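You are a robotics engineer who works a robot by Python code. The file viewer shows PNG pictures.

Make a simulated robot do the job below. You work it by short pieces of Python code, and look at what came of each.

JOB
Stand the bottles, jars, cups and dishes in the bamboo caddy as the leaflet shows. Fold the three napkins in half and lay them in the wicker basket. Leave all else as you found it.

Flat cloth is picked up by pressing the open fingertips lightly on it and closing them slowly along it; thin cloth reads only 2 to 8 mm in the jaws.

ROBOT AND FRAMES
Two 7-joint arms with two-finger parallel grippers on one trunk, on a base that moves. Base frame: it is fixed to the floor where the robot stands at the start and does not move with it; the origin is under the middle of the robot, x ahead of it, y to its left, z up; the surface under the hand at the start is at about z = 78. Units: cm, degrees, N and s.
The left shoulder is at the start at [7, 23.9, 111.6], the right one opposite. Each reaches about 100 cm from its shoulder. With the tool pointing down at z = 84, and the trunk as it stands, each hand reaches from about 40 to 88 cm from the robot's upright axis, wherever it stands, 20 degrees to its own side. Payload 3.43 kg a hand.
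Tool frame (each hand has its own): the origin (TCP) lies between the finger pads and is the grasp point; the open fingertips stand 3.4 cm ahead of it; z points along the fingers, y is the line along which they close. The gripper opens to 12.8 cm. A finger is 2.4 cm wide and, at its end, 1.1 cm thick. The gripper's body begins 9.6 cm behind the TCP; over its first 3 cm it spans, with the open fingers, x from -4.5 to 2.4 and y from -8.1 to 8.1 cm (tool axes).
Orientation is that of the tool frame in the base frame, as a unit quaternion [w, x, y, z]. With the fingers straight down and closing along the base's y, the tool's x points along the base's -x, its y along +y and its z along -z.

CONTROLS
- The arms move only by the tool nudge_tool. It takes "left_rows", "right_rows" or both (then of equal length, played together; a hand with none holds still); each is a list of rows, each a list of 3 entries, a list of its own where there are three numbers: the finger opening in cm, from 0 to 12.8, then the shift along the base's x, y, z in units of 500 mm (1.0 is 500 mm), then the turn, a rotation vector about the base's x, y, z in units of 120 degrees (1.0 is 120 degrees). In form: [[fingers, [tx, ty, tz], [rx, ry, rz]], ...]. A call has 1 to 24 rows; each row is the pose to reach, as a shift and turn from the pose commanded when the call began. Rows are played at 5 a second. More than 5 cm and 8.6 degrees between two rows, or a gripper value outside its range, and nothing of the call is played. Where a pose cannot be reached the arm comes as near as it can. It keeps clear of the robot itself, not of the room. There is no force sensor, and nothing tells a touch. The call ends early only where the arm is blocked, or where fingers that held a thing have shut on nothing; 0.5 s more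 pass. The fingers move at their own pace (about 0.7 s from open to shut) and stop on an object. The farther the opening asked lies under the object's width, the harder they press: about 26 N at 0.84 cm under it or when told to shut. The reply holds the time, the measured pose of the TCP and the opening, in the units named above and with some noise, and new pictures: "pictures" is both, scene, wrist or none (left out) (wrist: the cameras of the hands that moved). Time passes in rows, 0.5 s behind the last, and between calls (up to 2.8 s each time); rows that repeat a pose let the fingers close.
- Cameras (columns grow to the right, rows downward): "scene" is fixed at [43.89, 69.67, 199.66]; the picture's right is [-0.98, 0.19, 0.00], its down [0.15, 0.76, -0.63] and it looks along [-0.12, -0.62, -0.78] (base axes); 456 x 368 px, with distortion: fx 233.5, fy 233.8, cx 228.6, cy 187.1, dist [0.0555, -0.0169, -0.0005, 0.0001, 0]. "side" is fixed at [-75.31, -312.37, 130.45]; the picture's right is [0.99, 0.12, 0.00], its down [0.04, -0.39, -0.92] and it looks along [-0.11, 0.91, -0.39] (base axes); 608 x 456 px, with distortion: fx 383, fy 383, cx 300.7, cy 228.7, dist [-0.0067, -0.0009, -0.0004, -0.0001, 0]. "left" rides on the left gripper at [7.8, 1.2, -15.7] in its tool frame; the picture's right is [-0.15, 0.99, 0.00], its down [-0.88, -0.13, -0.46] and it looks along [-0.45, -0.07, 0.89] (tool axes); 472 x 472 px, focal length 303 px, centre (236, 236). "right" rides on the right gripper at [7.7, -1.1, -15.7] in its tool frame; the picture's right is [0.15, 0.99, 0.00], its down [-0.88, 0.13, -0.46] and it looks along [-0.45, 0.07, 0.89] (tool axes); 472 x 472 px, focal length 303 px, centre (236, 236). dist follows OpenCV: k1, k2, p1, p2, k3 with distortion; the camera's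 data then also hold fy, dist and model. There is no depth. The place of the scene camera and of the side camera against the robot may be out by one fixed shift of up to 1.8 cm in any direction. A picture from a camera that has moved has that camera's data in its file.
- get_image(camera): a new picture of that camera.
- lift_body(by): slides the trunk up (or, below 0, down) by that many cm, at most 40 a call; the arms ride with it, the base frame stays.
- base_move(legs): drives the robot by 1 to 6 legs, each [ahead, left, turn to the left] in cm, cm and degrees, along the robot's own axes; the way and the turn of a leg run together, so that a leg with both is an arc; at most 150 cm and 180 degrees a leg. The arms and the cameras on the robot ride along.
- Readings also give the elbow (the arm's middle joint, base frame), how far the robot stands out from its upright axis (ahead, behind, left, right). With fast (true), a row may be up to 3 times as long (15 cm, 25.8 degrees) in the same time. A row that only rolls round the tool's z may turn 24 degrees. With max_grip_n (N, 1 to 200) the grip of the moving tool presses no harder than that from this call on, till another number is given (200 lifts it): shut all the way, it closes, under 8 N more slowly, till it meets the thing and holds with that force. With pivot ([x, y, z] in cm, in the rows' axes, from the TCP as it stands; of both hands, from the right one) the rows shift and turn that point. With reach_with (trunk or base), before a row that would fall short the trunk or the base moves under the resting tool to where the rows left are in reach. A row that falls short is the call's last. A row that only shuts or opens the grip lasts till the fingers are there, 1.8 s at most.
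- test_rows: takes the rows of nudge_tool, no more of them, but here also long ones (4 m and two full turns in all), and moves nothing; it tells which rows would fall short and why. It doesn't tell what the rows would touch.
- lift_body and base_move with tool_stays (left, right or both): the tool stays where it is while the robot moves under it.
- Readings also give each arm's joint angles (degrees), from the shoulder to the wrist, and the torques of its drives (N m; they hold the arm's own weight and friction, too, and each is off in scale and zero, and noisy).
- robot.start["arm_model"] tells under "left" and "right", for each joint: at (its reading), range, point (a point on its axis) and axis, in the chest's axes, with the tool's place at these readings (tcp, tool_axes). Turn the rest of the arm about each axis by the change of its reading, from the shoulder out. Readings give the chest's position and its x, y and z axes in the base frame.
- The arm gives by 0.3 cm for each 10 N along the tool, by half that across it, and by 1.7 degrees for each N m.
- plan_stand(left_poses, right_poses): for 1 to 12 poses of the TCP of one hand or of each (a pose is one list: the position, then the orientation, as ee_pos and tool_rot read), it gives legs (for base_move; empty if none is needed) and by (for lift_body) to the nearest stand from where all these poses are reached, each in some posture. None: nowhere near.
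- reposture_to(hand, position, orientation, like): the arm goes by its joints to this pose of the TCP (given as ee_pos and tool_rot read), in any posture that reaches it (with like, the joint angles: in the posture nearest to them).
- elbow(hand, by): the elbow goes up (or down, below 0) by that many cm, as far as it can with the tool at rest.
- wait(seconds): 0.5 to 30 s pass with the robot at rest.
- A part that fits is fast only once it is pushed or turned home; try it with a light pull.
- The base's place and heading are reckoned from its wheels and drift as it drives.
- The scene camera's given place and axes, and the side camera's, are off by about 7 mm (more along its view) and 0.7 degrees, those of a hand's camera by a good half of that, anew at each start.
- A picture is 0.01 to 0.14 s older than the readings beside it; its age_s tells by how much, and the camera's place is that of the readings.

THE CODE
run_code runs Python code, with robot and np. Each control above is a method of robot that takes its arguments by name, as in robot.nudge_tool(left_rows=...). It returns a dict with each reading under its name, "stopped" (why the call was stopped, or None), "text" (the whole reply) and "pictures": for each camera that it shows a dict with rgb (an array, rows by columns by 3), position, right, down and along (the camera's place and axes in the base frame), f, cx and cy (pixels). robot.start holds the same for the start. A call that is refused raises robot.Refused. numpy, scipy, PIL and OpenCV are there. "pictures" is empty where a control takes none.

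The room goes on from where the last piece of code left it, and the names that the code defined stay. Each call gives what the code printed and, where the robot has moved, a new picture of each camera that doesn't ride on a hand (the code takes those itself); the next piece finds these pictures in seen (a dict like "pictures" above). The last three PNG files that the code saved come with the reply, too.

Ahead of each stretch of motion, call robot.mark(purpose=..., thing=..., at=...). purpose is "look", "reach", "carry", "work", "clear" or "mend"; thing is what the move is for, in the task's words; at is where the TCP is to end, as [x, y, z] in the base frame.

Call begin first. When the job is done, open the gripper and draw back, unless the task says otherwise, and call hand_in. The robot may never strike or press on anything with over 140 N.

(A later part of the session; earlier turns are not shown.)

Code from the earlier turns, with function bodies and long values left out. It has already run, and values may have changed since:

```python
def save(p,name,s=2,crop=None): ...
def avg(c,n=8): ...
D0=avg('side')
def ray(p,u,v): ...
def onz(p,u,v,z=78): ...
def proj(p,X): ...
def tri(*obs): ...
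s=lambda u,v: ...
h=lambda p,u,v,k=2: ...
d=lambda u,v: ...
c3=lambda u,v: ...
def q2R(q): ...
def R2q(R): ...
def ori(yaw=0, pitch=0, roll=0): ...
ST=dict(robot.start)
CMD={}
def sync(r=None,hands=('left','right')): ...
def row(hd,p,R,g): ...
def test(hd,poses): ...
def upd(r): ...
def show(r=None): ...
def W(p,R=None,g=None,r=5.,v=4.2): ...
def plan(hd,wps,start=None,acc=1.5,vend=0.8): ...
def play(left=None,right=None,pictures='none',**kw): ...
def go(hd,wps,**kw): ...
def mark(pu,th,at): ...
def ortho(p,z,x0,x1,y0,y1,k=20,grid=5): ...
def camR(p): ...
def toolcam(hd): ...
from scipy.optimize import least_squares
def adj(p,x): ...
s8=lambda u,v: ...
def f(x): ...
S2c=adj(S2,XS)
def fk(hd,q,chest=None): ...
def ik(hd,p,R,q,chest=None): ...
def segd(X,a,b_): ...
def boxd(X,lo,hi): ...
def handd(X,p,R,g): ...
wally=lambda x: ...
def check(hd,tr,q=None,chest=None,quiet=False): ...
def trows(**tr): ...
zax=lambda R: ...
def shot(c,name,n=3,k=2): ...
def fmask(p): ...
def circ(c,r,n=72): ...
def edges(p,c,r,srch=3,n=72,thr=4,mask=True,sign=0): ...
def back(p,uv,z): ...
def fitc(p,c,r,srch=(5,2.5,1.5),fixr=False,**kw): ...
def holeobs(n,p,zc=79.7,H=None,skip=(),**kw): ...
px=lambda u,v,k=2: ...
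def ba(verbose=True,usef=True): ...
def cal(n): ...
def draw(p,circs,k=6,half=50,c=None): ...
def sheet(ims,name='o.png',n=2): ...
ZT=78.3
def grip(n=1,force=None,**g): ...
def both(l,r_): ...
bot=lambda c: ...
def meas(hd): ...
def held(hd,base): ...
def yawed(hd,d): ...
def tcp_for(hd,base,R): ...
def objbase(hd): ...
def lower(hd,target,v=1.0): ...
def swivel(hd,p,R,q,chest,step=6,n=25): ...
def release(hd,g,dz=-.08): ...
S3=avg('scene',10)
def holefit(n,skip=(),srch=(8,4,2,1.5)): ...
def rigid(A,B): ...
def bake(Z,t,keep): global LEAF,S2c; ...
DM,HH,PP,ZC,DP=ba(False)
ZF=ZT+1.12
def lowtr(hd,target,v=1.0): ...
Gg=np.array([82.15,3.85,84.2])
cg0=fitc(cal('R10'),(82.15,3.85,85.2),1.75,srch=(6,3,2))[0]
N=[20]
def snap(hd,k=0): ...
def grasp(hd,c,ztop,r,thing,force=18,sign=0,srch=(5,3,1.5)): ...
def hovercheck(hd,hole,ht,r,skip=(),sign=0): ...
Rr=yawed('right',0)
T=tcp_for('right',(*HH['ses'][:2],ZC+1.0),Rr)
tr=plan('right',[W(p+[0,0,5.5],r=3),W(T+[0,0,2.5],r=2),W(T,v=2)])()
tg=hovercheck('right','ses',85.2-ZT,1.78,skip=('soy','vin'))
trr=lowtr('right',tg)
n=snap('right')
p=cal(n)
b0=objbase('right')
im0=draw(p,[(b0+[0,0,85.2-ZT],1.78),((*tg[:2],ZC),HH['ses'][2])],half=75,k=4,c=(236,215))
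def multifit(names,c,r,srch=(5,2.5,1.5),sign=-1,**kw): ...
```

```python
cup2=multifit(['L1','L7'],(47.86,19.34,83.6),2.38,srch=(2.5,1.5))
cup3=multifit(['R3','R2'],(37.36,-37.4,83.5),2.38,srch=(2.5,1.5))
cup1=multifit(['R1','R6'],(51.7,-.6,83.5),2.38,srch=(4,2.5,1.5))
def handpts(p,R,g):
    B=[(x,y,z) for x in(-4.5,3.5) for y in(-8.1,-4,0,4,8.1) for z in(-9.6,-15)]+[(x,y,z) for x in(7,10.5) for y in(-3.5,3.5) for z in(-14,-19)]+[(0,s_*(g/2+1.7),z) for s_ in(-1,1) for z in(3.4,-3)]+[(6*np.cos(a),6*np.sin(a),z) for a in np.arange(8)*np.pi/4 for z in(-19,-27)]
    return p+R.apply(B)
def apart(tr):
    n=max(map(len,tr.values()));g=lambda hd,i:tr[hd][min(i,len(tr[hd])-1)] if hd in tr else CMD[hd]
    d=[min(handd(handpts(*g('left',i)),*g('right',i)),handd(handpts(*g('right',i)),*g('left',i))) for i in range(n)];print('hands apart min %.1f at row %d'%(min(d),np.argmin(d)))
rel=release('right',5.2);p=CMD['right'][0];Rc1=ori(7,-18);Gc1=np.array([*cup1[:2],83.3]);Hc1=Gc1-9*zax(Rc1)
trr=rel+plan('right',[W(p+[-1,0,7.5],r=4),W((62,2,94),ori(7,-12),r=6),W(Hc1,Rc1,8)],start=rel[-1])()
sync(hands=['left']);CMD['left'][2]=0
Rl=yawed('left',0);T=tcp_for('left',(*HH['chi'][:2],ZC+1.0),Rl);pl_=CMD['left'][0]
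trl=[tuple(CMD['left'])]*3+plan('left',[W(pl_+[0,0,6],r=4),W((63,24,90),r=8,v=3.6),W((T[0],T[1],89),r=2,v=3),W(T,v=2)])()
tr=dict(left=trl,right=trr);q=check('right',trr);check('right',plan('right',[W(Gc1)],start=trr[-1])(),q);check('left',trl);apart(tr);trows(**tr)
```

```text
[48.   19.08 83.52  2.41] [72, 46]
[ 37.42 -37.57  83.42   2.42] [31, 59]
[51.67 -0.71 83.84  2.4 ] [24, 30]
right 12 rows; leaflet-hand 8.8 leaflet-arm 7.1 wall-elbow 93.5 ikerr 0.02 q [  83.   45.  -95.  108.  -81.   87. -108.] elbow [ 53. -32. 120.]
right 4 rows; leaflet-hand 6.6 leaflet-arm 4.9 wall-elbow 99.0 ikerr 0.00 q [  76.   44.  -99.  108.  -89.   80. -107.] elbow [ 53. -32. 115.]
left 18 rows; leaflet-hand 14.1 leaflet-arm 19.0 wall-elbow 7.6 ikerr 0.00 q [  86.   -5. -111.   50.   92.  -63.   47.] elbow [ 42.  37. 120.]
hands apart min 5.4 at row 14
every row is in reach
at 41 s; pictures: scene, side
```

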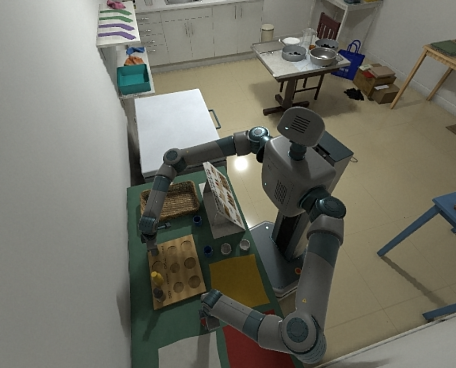

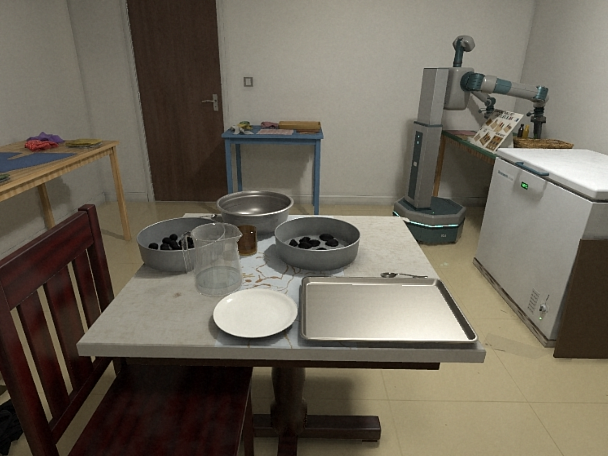

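```python
mark('carry','red jar',T);play(**tr)
tg=hovercheck('left','chi',84.55-ZT,2.47,skip=('soy','vin','ses'))
nR=snap('right',2)
print('rim',[onz(*h(cal('R1'),*uv),84.7) for uv in[(386,5),(388,200),(389,480)]])
```

```text
left at [74.89, 21.34, 86.64] err [0.03 0.05 0.01] 0.2 open 4.94 elbow [42.1, 37.8, 120.2] chest z 123.6 t 46.1
right at [54.43, -0.41, 91.83] err [-0.   -0.04 -0.03] 0.4 open 8.04 elbow [53.0, -32.0, 120.1] chest z 123.6 t 46.1
  L24 c2 [0.05 0.04] 45
  L24 c3 [ 0.05 -0.03] 66
base [74.95 21.36 81.27] top [74.97 21.4   2.5 ] hole [74.91 21.31  2.67] holes seen off [0.05 0.  ]
rim [array([53.74, -6.13, 84.7 ]), array([62.11, -5.33, 84.7 ]), array([79.  , -3.83, 84.7 ])]
at 46 s; pictures: scene, side, L24.png, o.png, R25.png
```

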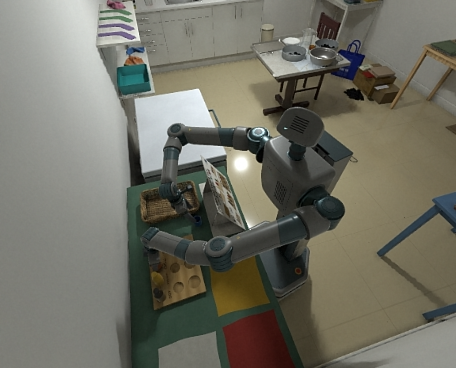

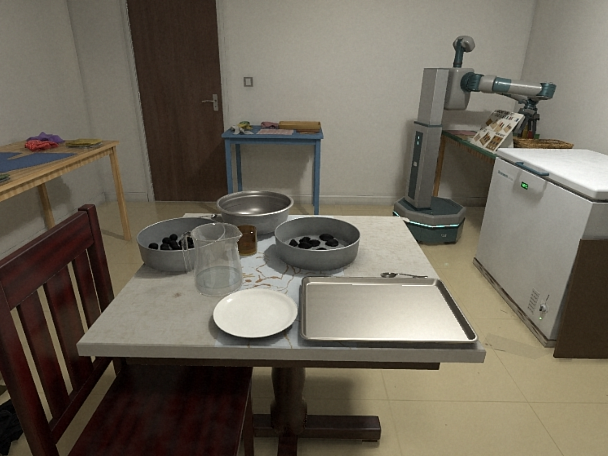

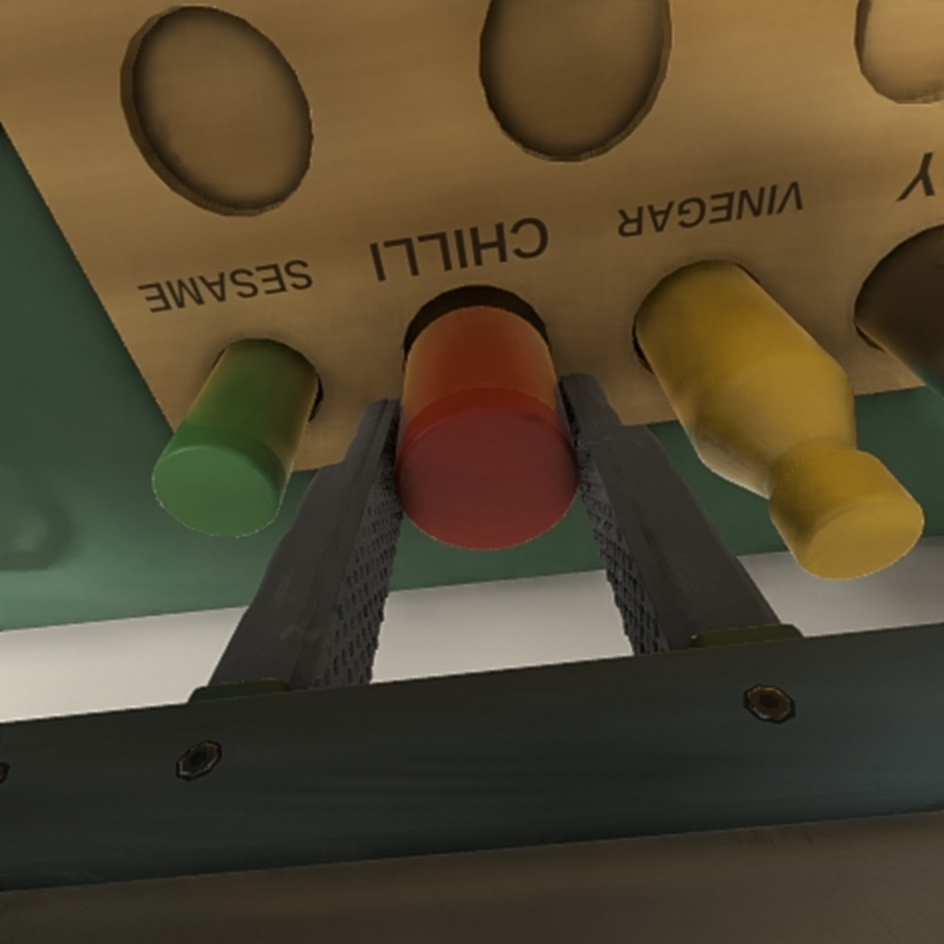

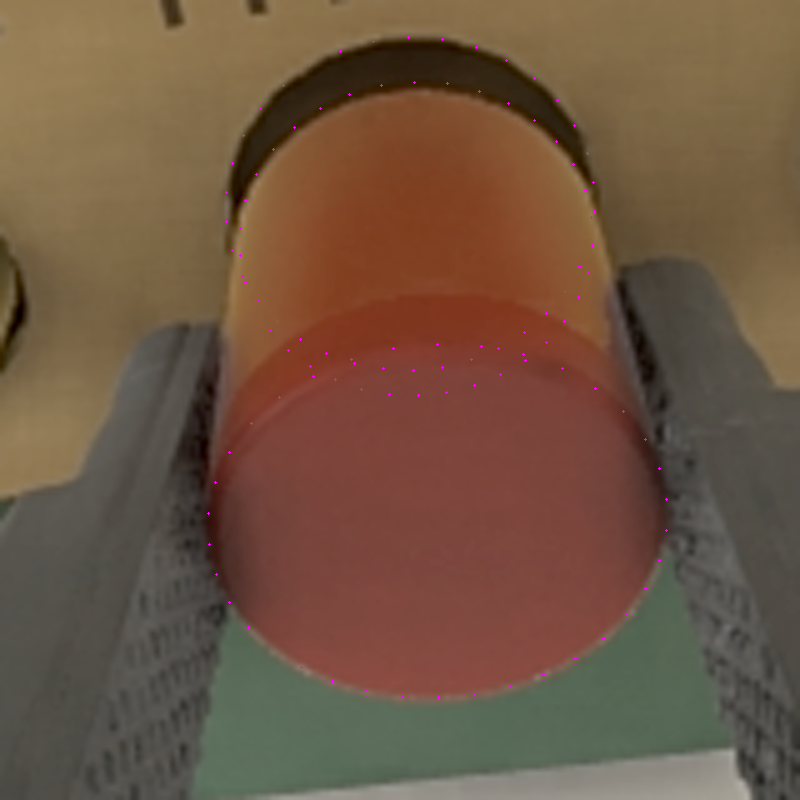

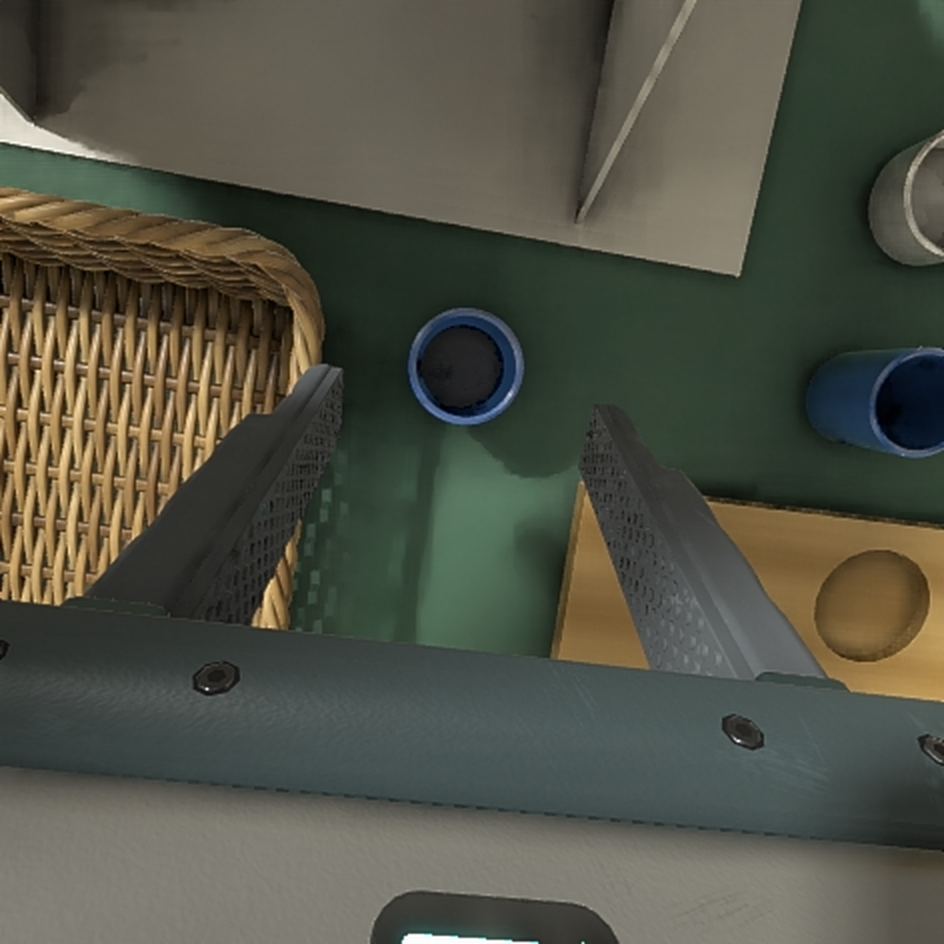

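```python
ZCUP=83.5;ZF=ZT+1.08;tg[2]=ZF
cup1=fitc(cal(nR),(51.67,-.7,ZCUP),2.4,srch=(4,2,1.5),sign=-1)[0];print(cup1,onz(*h(cal(nR),323,335),84.7))
sync(hands=['right']);Gc1=np.array([*cup1[:2],83.5])+[.3,0,0]
trr=plan('right',[W(Gc1-5*zax(Rc1),Rc1,6.4,r=1,v=2.5),W(Gc1,v=2)])()
trl=lowtr('left',tg)
mark('carry','red jar',trl[-1][0]);play(left=trl,right=trr);print(objbase('left'))
n=snap('left');p=cal(n);b0=objbase('left')
im0=draw(p,[(b0+[0,0,84.55-ZT],2.47),((*tg[:2],ZC),HH['chi'][2])],half=75,k=4,c=(236,215))
n=snap('right');im1=draw(cal(n),[((*cup1[:2],ZCUP),2.4)],half=75,k=4,c=(236,215));sheet([im0,im1])
```

```text
[51.8  -0.78  2.4 ] [52.06 -6.51 84.7 ]
shift [ 0.01 -0.05 -1.89]
left at [74.84, 21.27, 84.78] err [-0.06 -0.02  0.03] 0.0 open 4.94 elbow [42.0, 37.4, 118.9] chest z 123.62 t 47.7
right at [52.17, -0.75, 83.46] err [ 0.07  0.03 -0.04] 0.5 open 6.43 elbow [52.5, -31.7, 115.8] chest z 123.62 t 47.7
[74.9  21.29 79.41]
at 48 s; pictures: scene, side, o.png
```

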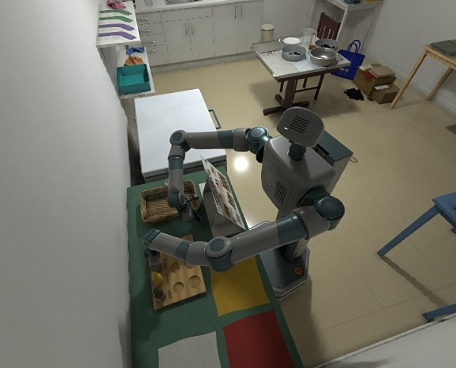

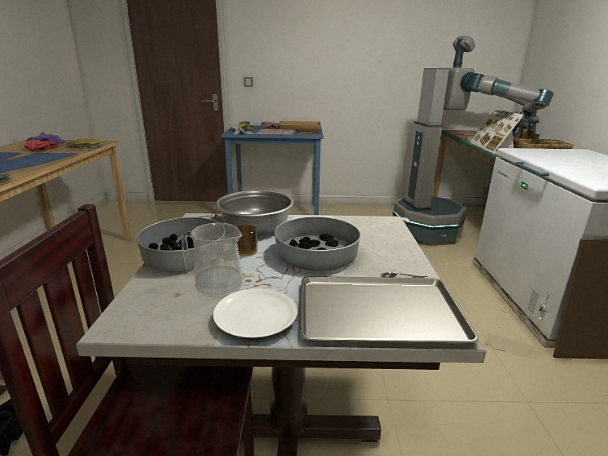

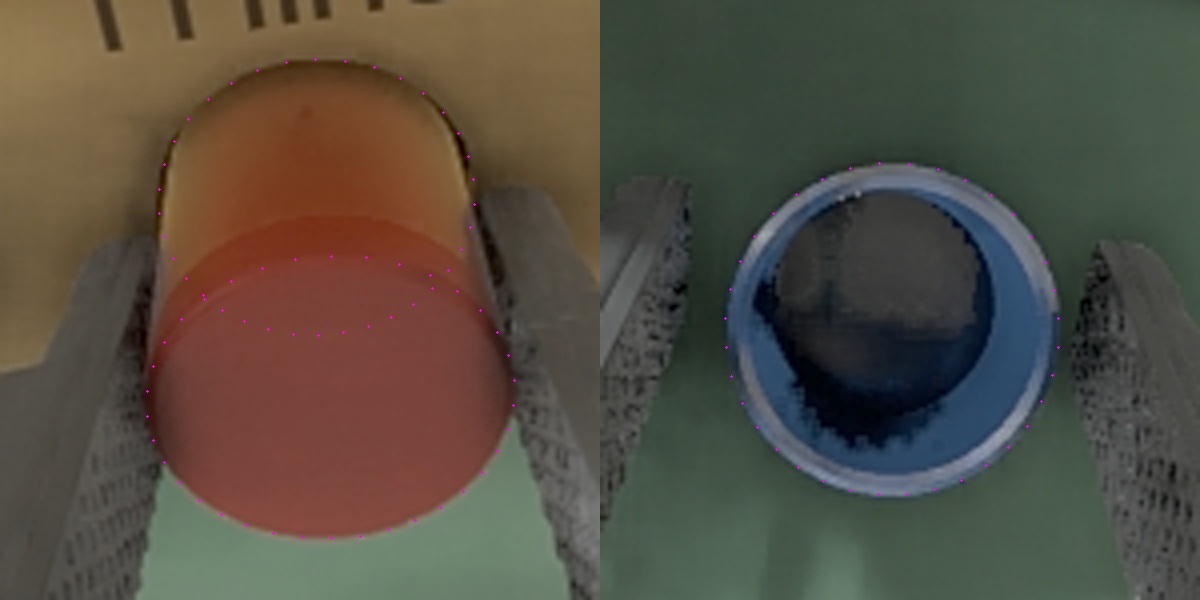

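```python
rel=release('left',6.1);pr_,Rr_,_=CMD['right']
mark('work','cup',pr_);play(left=rel+[rel[-1]]*2,right=[(pr_,Rr_,0)]*4,max_grip_n=15)
n=snap('right');cc,E=fitc(cal(n),(*cup1[:2],ZCUP),2.4,srch=(4,2,1.5),sign=-1);print(cc,len(E),ST['right_opening'])
held('right',(*cc[:2],ZT));sync(hands=['right']);CMD['right'][2]=0
Rr=yawed('right',0);T=tcp_for('right',(*HH['c3'][:2],ZC+1.0),Rr);p=CMD['right'][0]
Rc2=ori(7,0);Gc2=np.array([*cup2[:2],83.5]);pl_=CMD['left'][0]
trl=plan('left',[W(pl_+[-1.2,0,7],r=3),W((58,27,94),Rc2,7.5,r=8),W(Gc2+[0,0,9],r=3),W(Gc2,g=7,v=2.5)])()
trr=[tuple(CMD['right'])]*6+plan('right',[W(p+[0,0,6],r=3),W((65,4,90),r=6),W(T+[0,0,3],r=2),W(T,v=2)])()
tr=dict(left=trl,right=trr);check('left',trl);check('right',trr);apart(tr);trows(**tr)
```

```text
left at [74.84, 21.28, 84.67] err [-0.06 -0.01  0.  ] 0.2 open 6.13 elbow [42.0, 37.2, 118.7] chest z 123.62 t 49.9
right at [52.14, -0.78, 83.44] err [ 0.04  0.   -0.06] 0.3 open 4.69 elbow [52.5, -31.7, 115.7] chest z 123.62 t 49.9
[51.83 -0.87  2.4 ] 34 4.69
in hand [-1.29 -0.07  4.98]
left 13 rows; leaflet-hand 3.2 leaflet-arm 5.6 wall-elbow 24.7 ikerr 0.01 q [  90.   10. -117.  105.   82.  -64.   87.] elbow [ 39.  48. 122.]
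right 16 rows; leaflet-hand 5.9 leaflet-arm 5.2 wall-elbow 89.9 ikerr 0.02 q [  80.   18.  -96.   61.  -79.   88. -127.] elbow [ 56. -12. 116.]
hands apart min 4.1 at row 9
every row is in reach
at 50 s; pictures: scene, side
```

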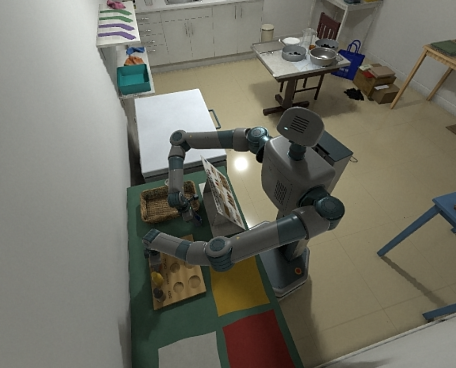

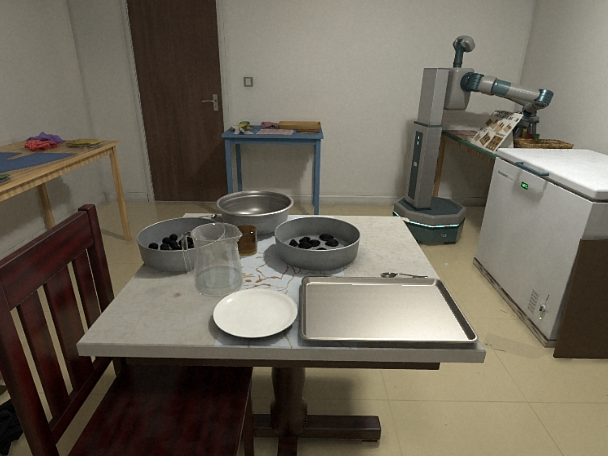

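```python
trl=plan('left',[W(pl_+[-2.5,-.4,8.5],r=3),W((58,26,95),Rc2,7.5,r=8),W(Gc2+[0,0,9],r=3),W(Gc2,g=7,v=2.5)])()
trr=[tuple(CMD['right'])]*8+plan('right',[W(p+[0,0,6],r=3),W((65,4,90),r=6),W(T+[0,0,3],r=2),W(T,v=2)])()
tr=dict(left=trl,right=trr);check('left',trl);apart(tr)
mark('carry','cup',T);play(**tr)
tg=hovercheck('right','c3',ZCUP-ZT,2.4,skip=('soy','vin','ses','chi'),sign=-1)
nL=snap('left',2)
```

```text
left 13 rows; leaflet-hand 3.2 leaflet-arm 5.6 wall-elbow 25.2 ikerr 0.02 q [  90.   10. -117.  105.   82.  -64.   87.] elbow [ 39.  48. 122.]
hands apart min 3.4 at row 10
left at [47.96, 19.1, 83.58] err [-0.04  0.02  0.08] 0.3 open 6.95 elbow [39.3, 47.9, 123.0] chest z 123.59 t 54.7
right at [67.55, 14.31, 86.46] err [-0.02  0.05  0.06] 0.1 open 4.69 elbow [56.2, -12.6, 116.4] chest z 123.59 t 54.7
  R29 c1 [ 0.21 -0.14] 36
  R29 c2 [ 0.21 -0.12] 43
  R29 d2 [ 0.22 -0.13] 72
  R29 d3 [ 0.21 -0.13] 72
base [67.24 14.21 81.32] top [67.36 14.1   2.37] hole [67.26 14.17  2.58] holes seen off [ 0.21 -0.13]
at 55 s; pictures: scene, side, R29.png, o.png, L30.png
```

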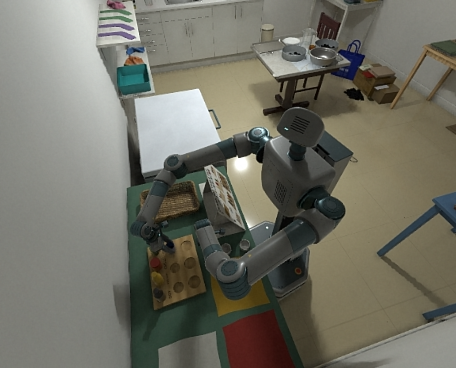

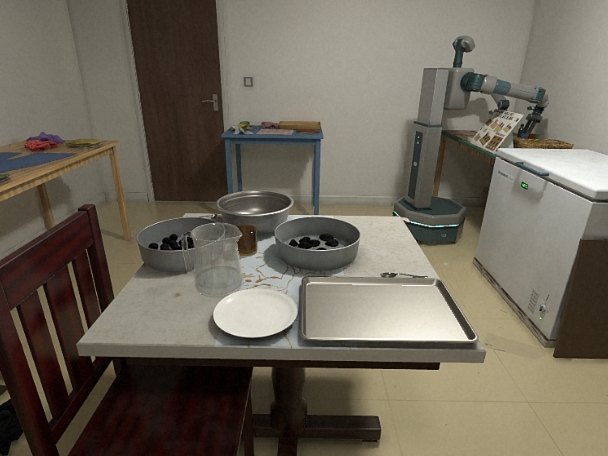

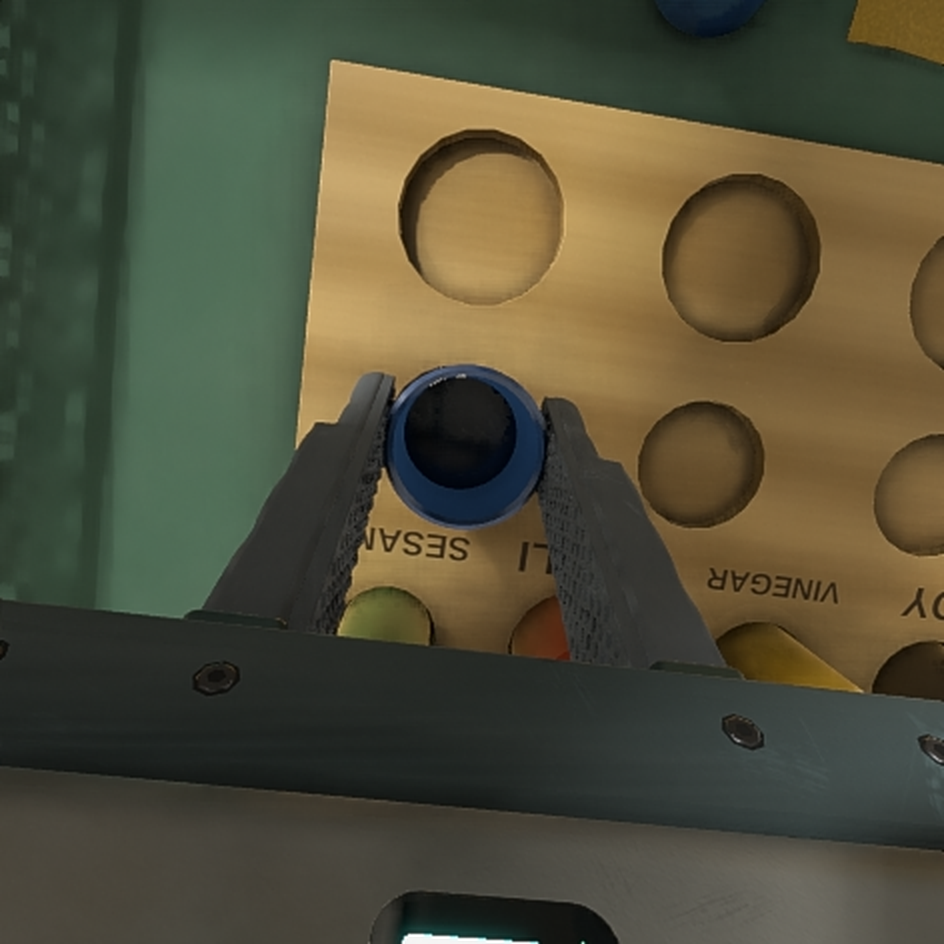

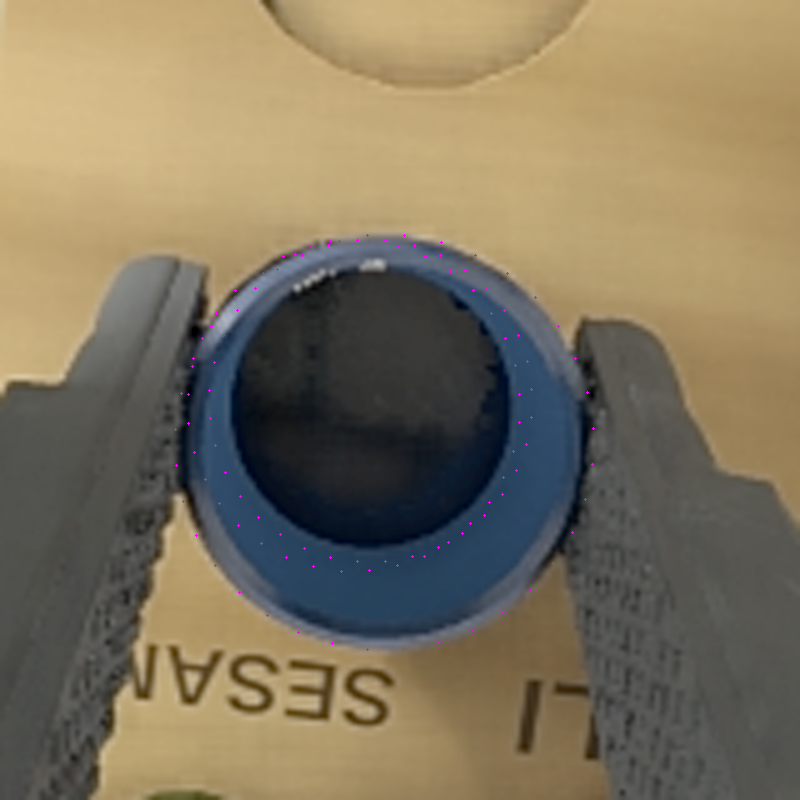

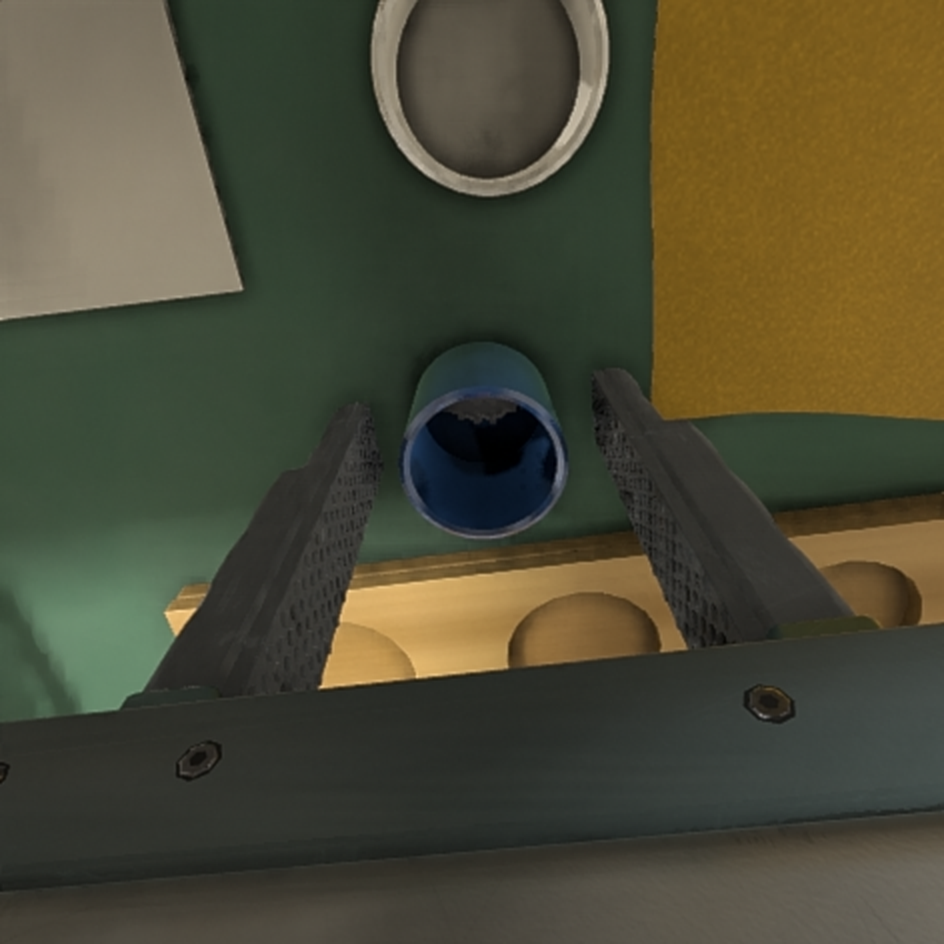

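```python
def hovercheck(hd,hole,ht,r,skip=(),sign=0):
    n=snap(hd,2);p=cal(n);b0=objbase(hd);A,B=holefit(n,skip=tuple(skip)+(hole,),srch=(4,2,1.5))
    off=np.median(B-A,0) if len(A) else np.zeros(2)
    cc,E=fitc(p,b0+[0,0,ht],r,srch=(4,2,1.5),sign=sign);print('base',b0,'top',cc,len(E),'hole',HH[hole],'holes seen off',off)
    sheet([draw(p,[((*cc[:2],b0[2]+ht),r),((*cc[:2],b0[2]),r),((*(HH[hole][:2]+off),ZC),HH[hole][2])],half=80,k=5,c=(236,215))],n=1)
    d=HH[hole][:2]+off-cc[:2];print('to shift',d)
    return np.r_[b0[:2]+d,ZF]
tg=np.r_[objbase('right')[:2]+[.11,-.06],ZF]
trr=lowtr('right',tg);pl_,Rl_,_=CMD['left']
mark('carry','cup',trr[-1][0]);play(right=trr,left=[(pl_,Rl_,0)]*(len(trr)+3),max_grip_n=15);print(objbase('right'))
n=snap('right');p=cal(n);cc,_=fitc(p,objbase('right')+[0,0,ZCUP-ZT],2.38,srch=(4,2,1.5),sign=-1);print(cc);holefit(n,skip=('soy','vin','ses','chi','c3'),srch=(4,2,1.5))
n2=snap('left');c2_,E=fitc(cal(n2),(*cup2[:2],ZCUP),2.38,srch=(4,2,1.5),sign=-1);print(c2_,len(E),ST['left_opening'])
sheet([draw(p,[((*cc[:2],objbase('right')[2]+ZCUP-ZT),2.38)],half=75,k=4,c=(236,215)),draw(cal(n2),[((*c2_[:2],ZCUP),2.38),((*c2_[:2],ZT),2.38)],half=75,k=4,c=(236,215))])
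```

```text
shift [ 0.11 -0.06 -1.94]
left at [47.99, 19.06, 83.52] err [-0.01 -0.02  0.02] 0.3 open 4.69 elbow [39.4, 47.8, 123.0] chest z 123.59 t 56.3
right at [67.69, 14.26, 84.5] err [ 0.03  0.01 -0.02] 0.0 open 4.69 elbow [56.0, -12.1, 115.3] chest z 123.59 t 56.3
[67.38 14.16 79.36]
[67.47 14.01  2.37]
  R31 c2 [ 0.2 -0.1] 47
  R31 d2 [ 0.21 -0.11] 72
  R31 d3 [ 0.21 -0.12] 71
[48.13 19.1   2.41] 35 4.69
at 56 s; pictures: scene, side, o.png
```

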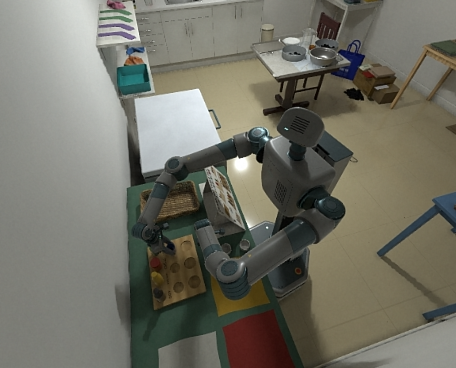

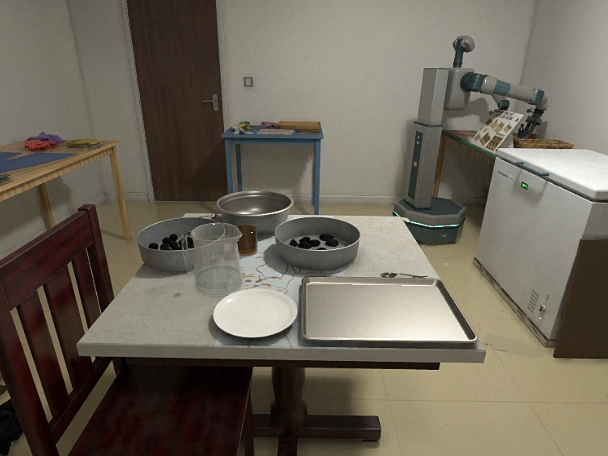

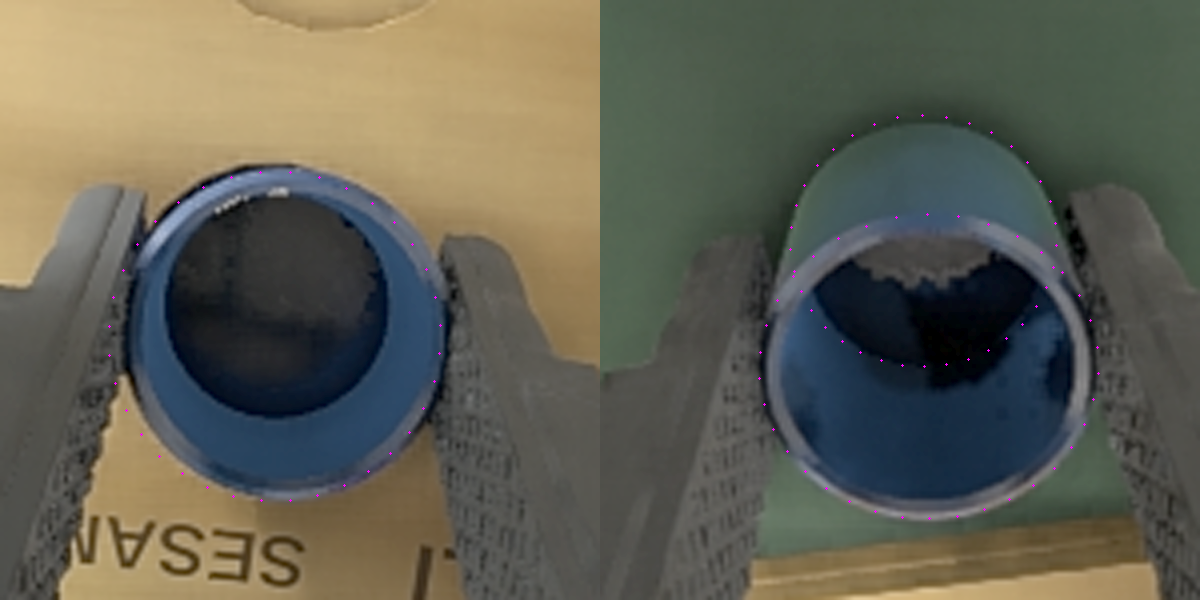

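```python
Sn=avg('scene',6);Dn=avg('side',6)
save(Dn,'a.png',7,(470,130,608,215));save(S3,'b.png',8,(125,80,240,195))
```

```text
at 56 s; pictures: a.png, b.png
```

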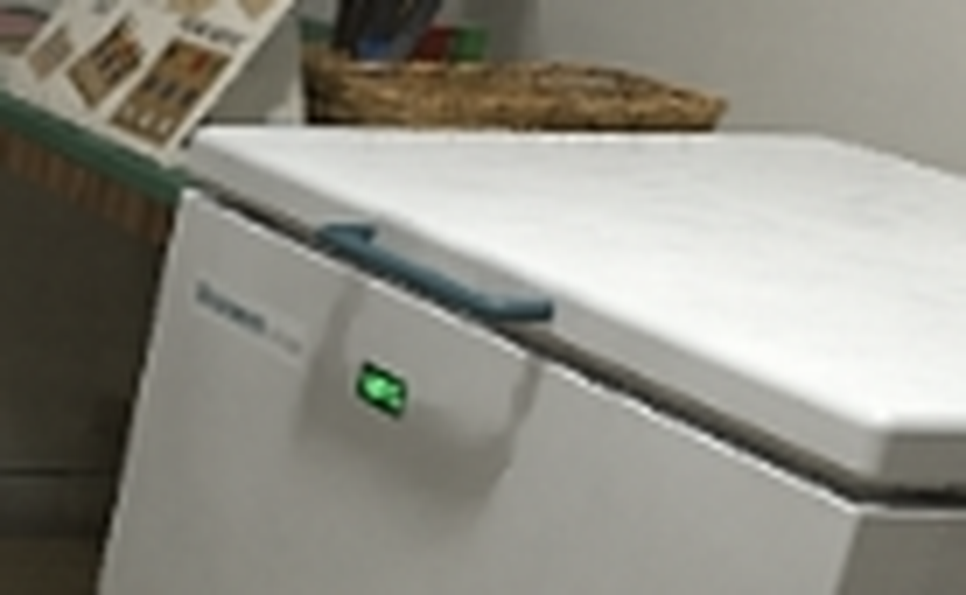

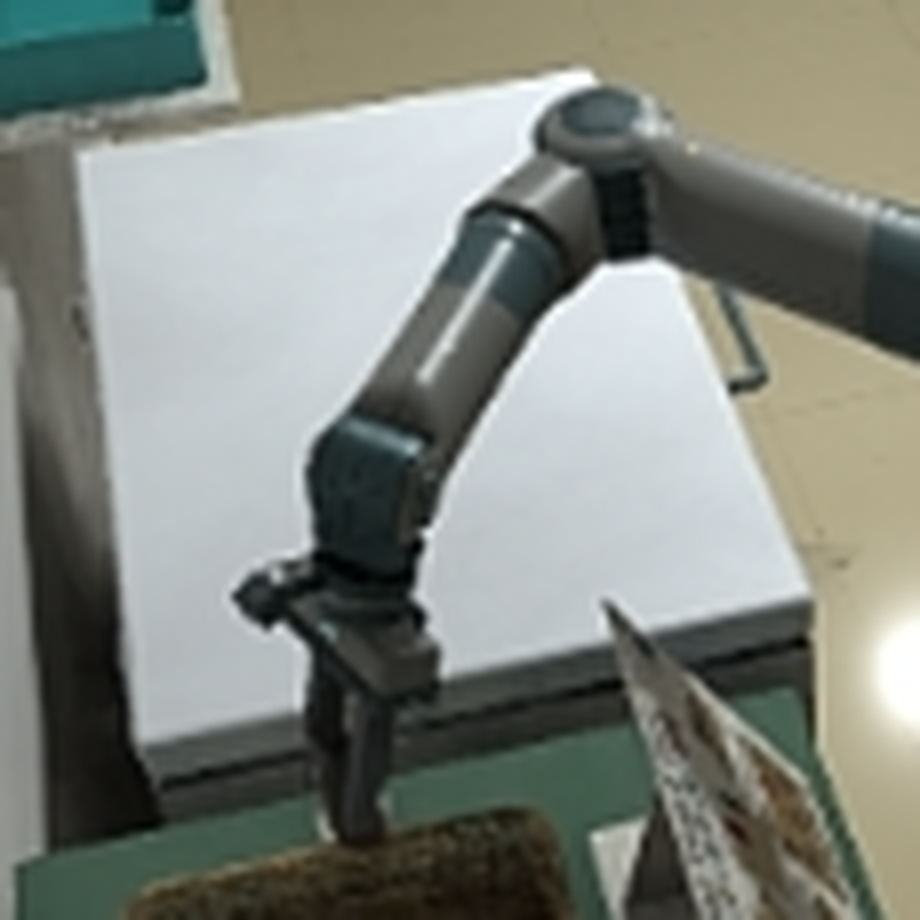

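```python
d7=lambda u,v:(D0,470+(u+.5)/7-.5,130+(v+.5)/7-.5);b8=lambda u,v:(S2c,125+(u+.5)/8-.5,80+(v+.5)/8-.5)
print('front',tri(d7(195,130),b8(810,595)),'back',tri(d7(815,135),b8(137,745)),'leaf TR',tri(d(589,273),b8(603,600)))
held('left',(c2_[0]-.03,c2_[1],ZT));sync(hands=['left']);CMD['left'][2]=0
Rl=yawed('left',0);T=tcp_for('left',(*HH['c1'][:2],ZC+1.0),Rl);pl_=CMD['left'][0]
rel=release('right',6.2);p=CMD['right'][0];Rc3=ori(-84,-28);Gc3=np.array([cup3[0],cup3[1]-.4,83.4]);Hc3=Gc3-8*zax(Rc3)
trr=plan('right',[W(p+[1.5,0,8],r=4),W((62,-20,99),ori(-25,-20),8,r=10),W((49,-44,97),Rc3,r=7),W(Hc3)],start=rel[-1])()
trl=[tuple(CMD['left'])]*4+plan('left',[W(pl_+[0,0,5.5],r=3,v=3),W((T[0],T[1],89),r=2,v=3),W(T,v=2)])()
tr=dict(left=trl,right=trr);q=check('right',trr);check('right',plan('right',[W(Gc3)],start=trr[-1])(),q);check('left',trl);apart(tr);trows(**tr)
```

```text
front (array([ 23.46, -51.39,  82.15]), [0.96, 0.96]) back (array([ 82.52, -43.3 ,  82.39]), [1.93, 1.93]) leaf TR (array([ 42.53, -33.03, 102.16]), [1.15, 1.15])
in hand [-0.13  0.02  5.22]
right 22 rows; leaflet-hand 7.3 leaflet-arm 6.4 wall-elbow 89.5 ikerr 0.02 q [  82.  119. -107.  116.  -67.   66.  -94.] elbow [  8. -57. 125.]
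right 4 rows; leaflet-hand 3.5 leaflet-arm 11.9 wall-elbow 99.0 ikerr 0.00 q [  83.  113. -120.  117.  -72.   52.  -92.] elbow [ 12. -58. 124.]
left 15 rows; leaflet-hand 3.1 leaflet-arm 5.7 wall-elbow 24.0 ikerr 0.02 q [  90.   15. -113.   72.   98.  -68.   46.] elbow [ 38.  51. 122.]
hands apart min 8.0 at row 0
every row is in reach
at 56 s; pictures: scene, side
```

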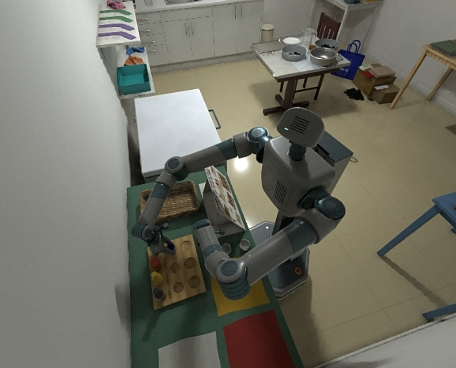

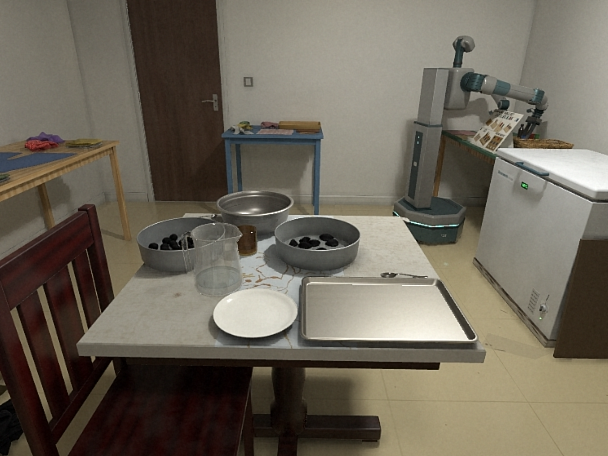

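```python
mark('clear','cup',p);play(right=rel)
mark('carry','cup',T);play(**tr)
tg=hovercheck('left','c1',ZCUP-ZT,2.4,skip=('soy','vin','ses','chi','c3'),sign=0)
nR=snap('right',2)
```

```text
right at [67.68, 14.28, 84.38] err [ 0.02  0.03 -0.06] 0.2 open 6.19 elbow [55.9, -12.1, 115.2] chest z 123.59 t 57.5
left at [64.53, 33.99, 86.56] err [-0.05  0.04  0.08] 0.4 open 4.69 elbow [37.8, 51.1, 122.8] chest z 123.92 t 63.2
right at [37.81, -41.72, 90.41] err [-0.   -0.01 -0.05] 0.0 open 8.08 elbow [7.7, -57.2, 124.4] chest z 123.92 t 63.2
  L33 c2 [ 0.12 -0.01] 59
  L33 d1 [ 0.1  -0.02] 72
  L33 d2 [ 0.11 -0.02] 72
base [64.65 34.06 81.34] top [64.75 34.04  2.29] 33 hole [64.69 33.99  2.57] holes seen off [ 0.11 -0.02]
to shift [ 0.04 -0.07]
at 63 s; pictures: scene, side, L33.png, o.png, R34.png
```

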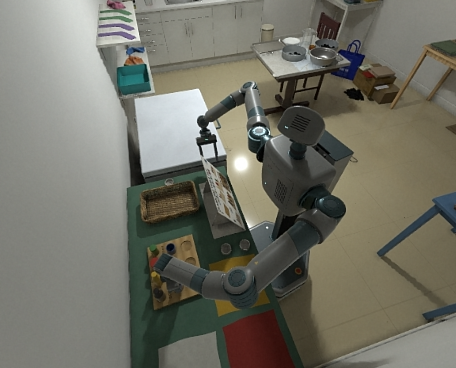

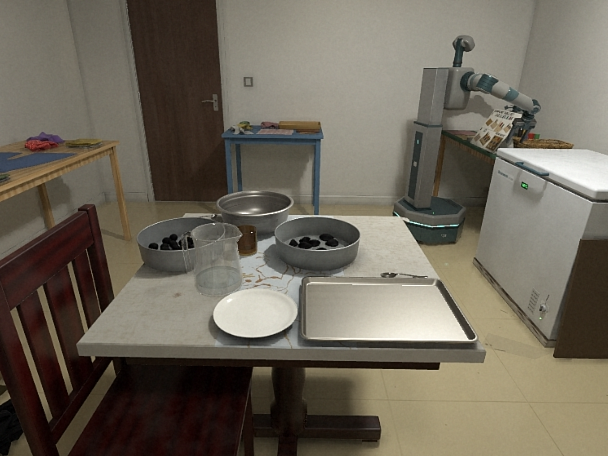

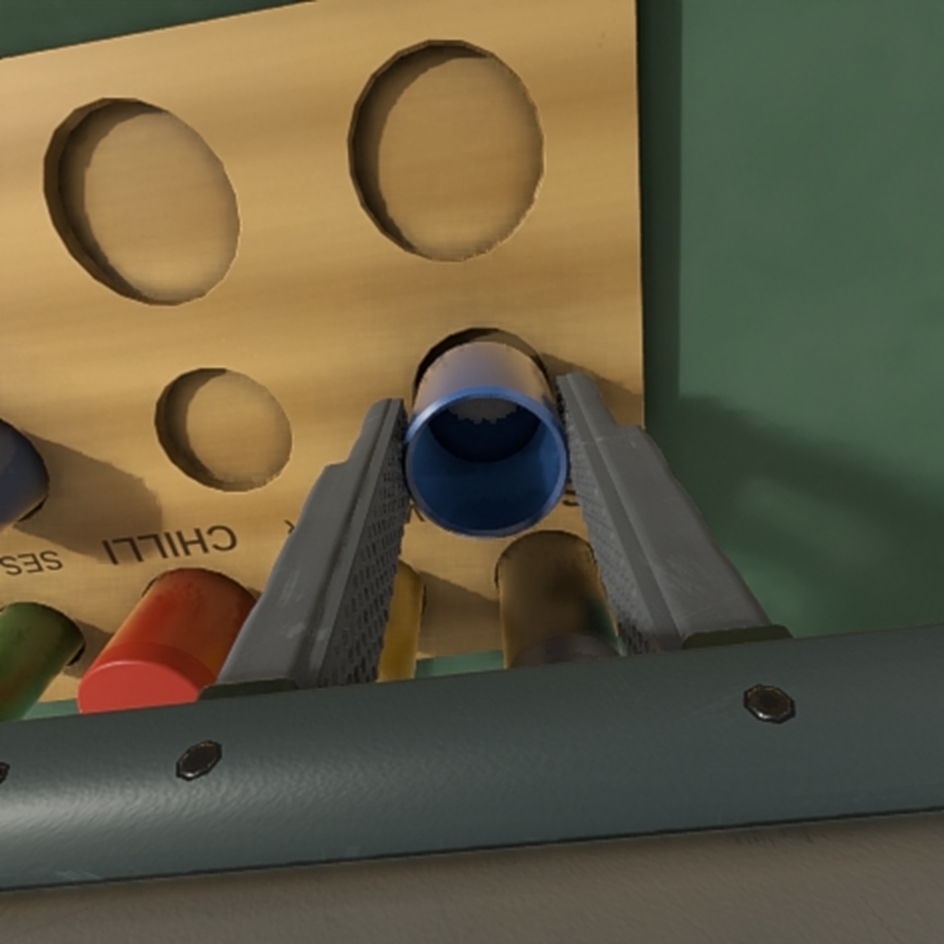

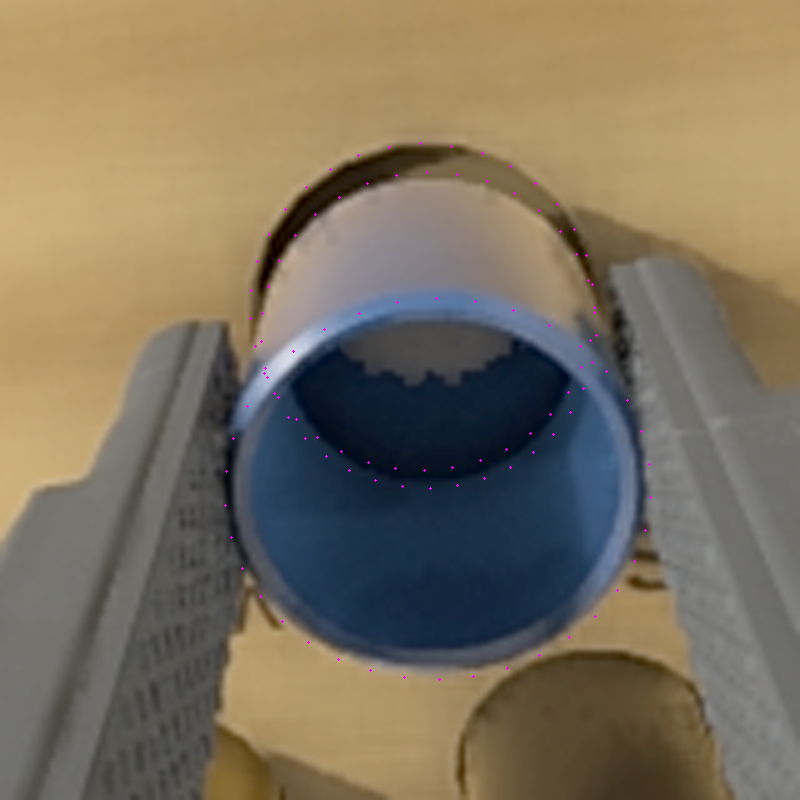

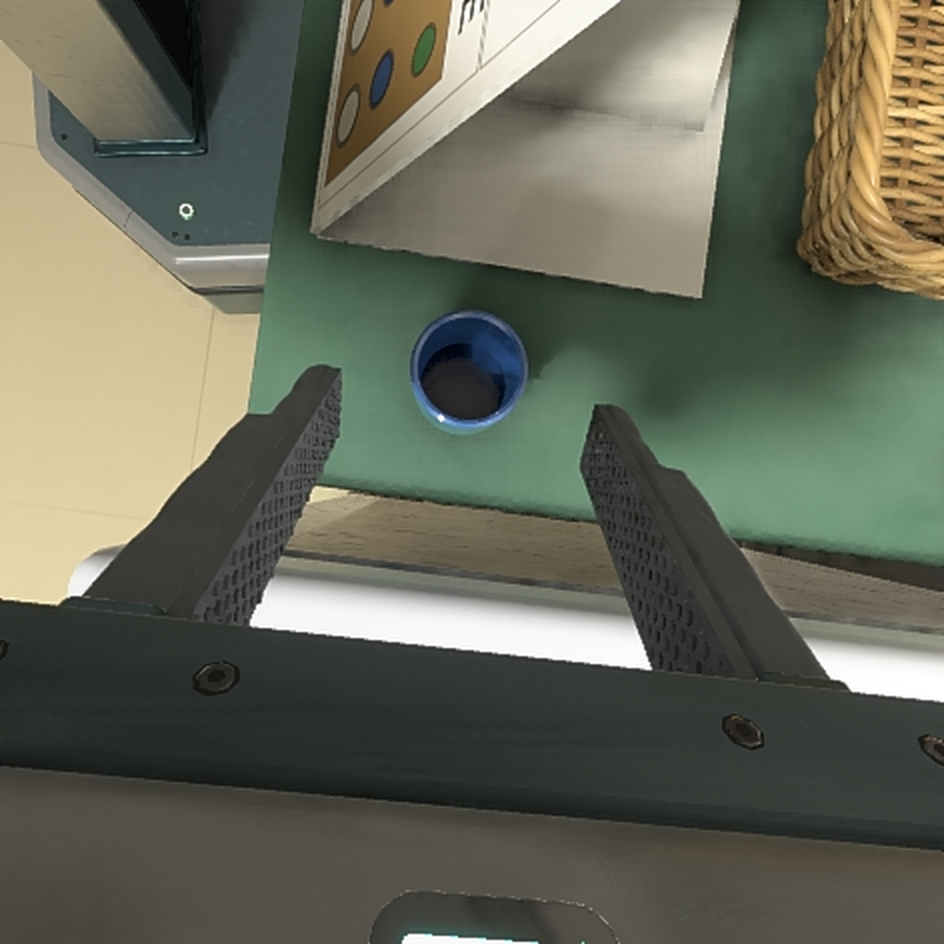

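```python
cup3=fitc(cal(nR),(37.42,-37.57,ZCUP),2.4,srch=(4,2,1.5),sign=-1)[0];print(cup3)
sync(hands=['right']);Gc3=np.array([cup3[0]+.06,cup3[1]-.6,83.4])
trr=plan('right',[W(Gc3-4*zax(Rc3),Rc3,6.8,r=1,v=2.5),W(Gc3,v=2)])()
trl=lowtr('left',(64.79,33.97,ZF))
mark('carry','cup',trl[-1][0]);play(left=trl,right=trr);print(objbase('left'))
n=snap('left');p=cal(n);b0=objbase('left')
im0=draw(p,[(b0+[0,0,ZCUP-ZT],2.38),((64.8,33.97,ZC),HH['c1'][2])],half=75,k=4,c=(236,215))
n=snap('right');im1=draw(cal(n),[((*cup3[:2],ZCUP),2.4)],half=75,k=4,c=(236,215));sheet([im0,im1])
dA=multifit(['L1','R25','L30'],(38.2,19.4,80.9),2.87,srch=(3,2,1.5));dB=multifit(['L1','R2'],(27.6,19,80.9),2.87,srch=(3,2,1.5));dC=multifit(['R3','R6'],(66.9,-34.3,80.9),2.87,srch=(3,2,1.5))
```

```text
[ 37.5  -37.71   2.34]
shift [ 0.14 -0.09 -1.96]
left at [64.7, 33.87, 84.62] err [ 0.03 -0.03  0.02] 0.0 open 4.69 elbow [38.0, 50.7, 121.2] chest z 123.58 t 64.8
right at [37.48, -38.36, 83.48] err [-0.08 -0.05  0.08] 0.3 open 6.78 elbow [11.4, -57.5, 123.2] chest z 123.58 t 64.8
[64.82 33.94 79.4 ]
[38.29 19.32 80.97  2.93] [72, 22, 45]
[27.66 19.03 81.08  2.93] [38, 72]
[ 66.92 -34.24  80.9    2.91] [72]
at 65 s; pictures: scene, side, o.png
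```

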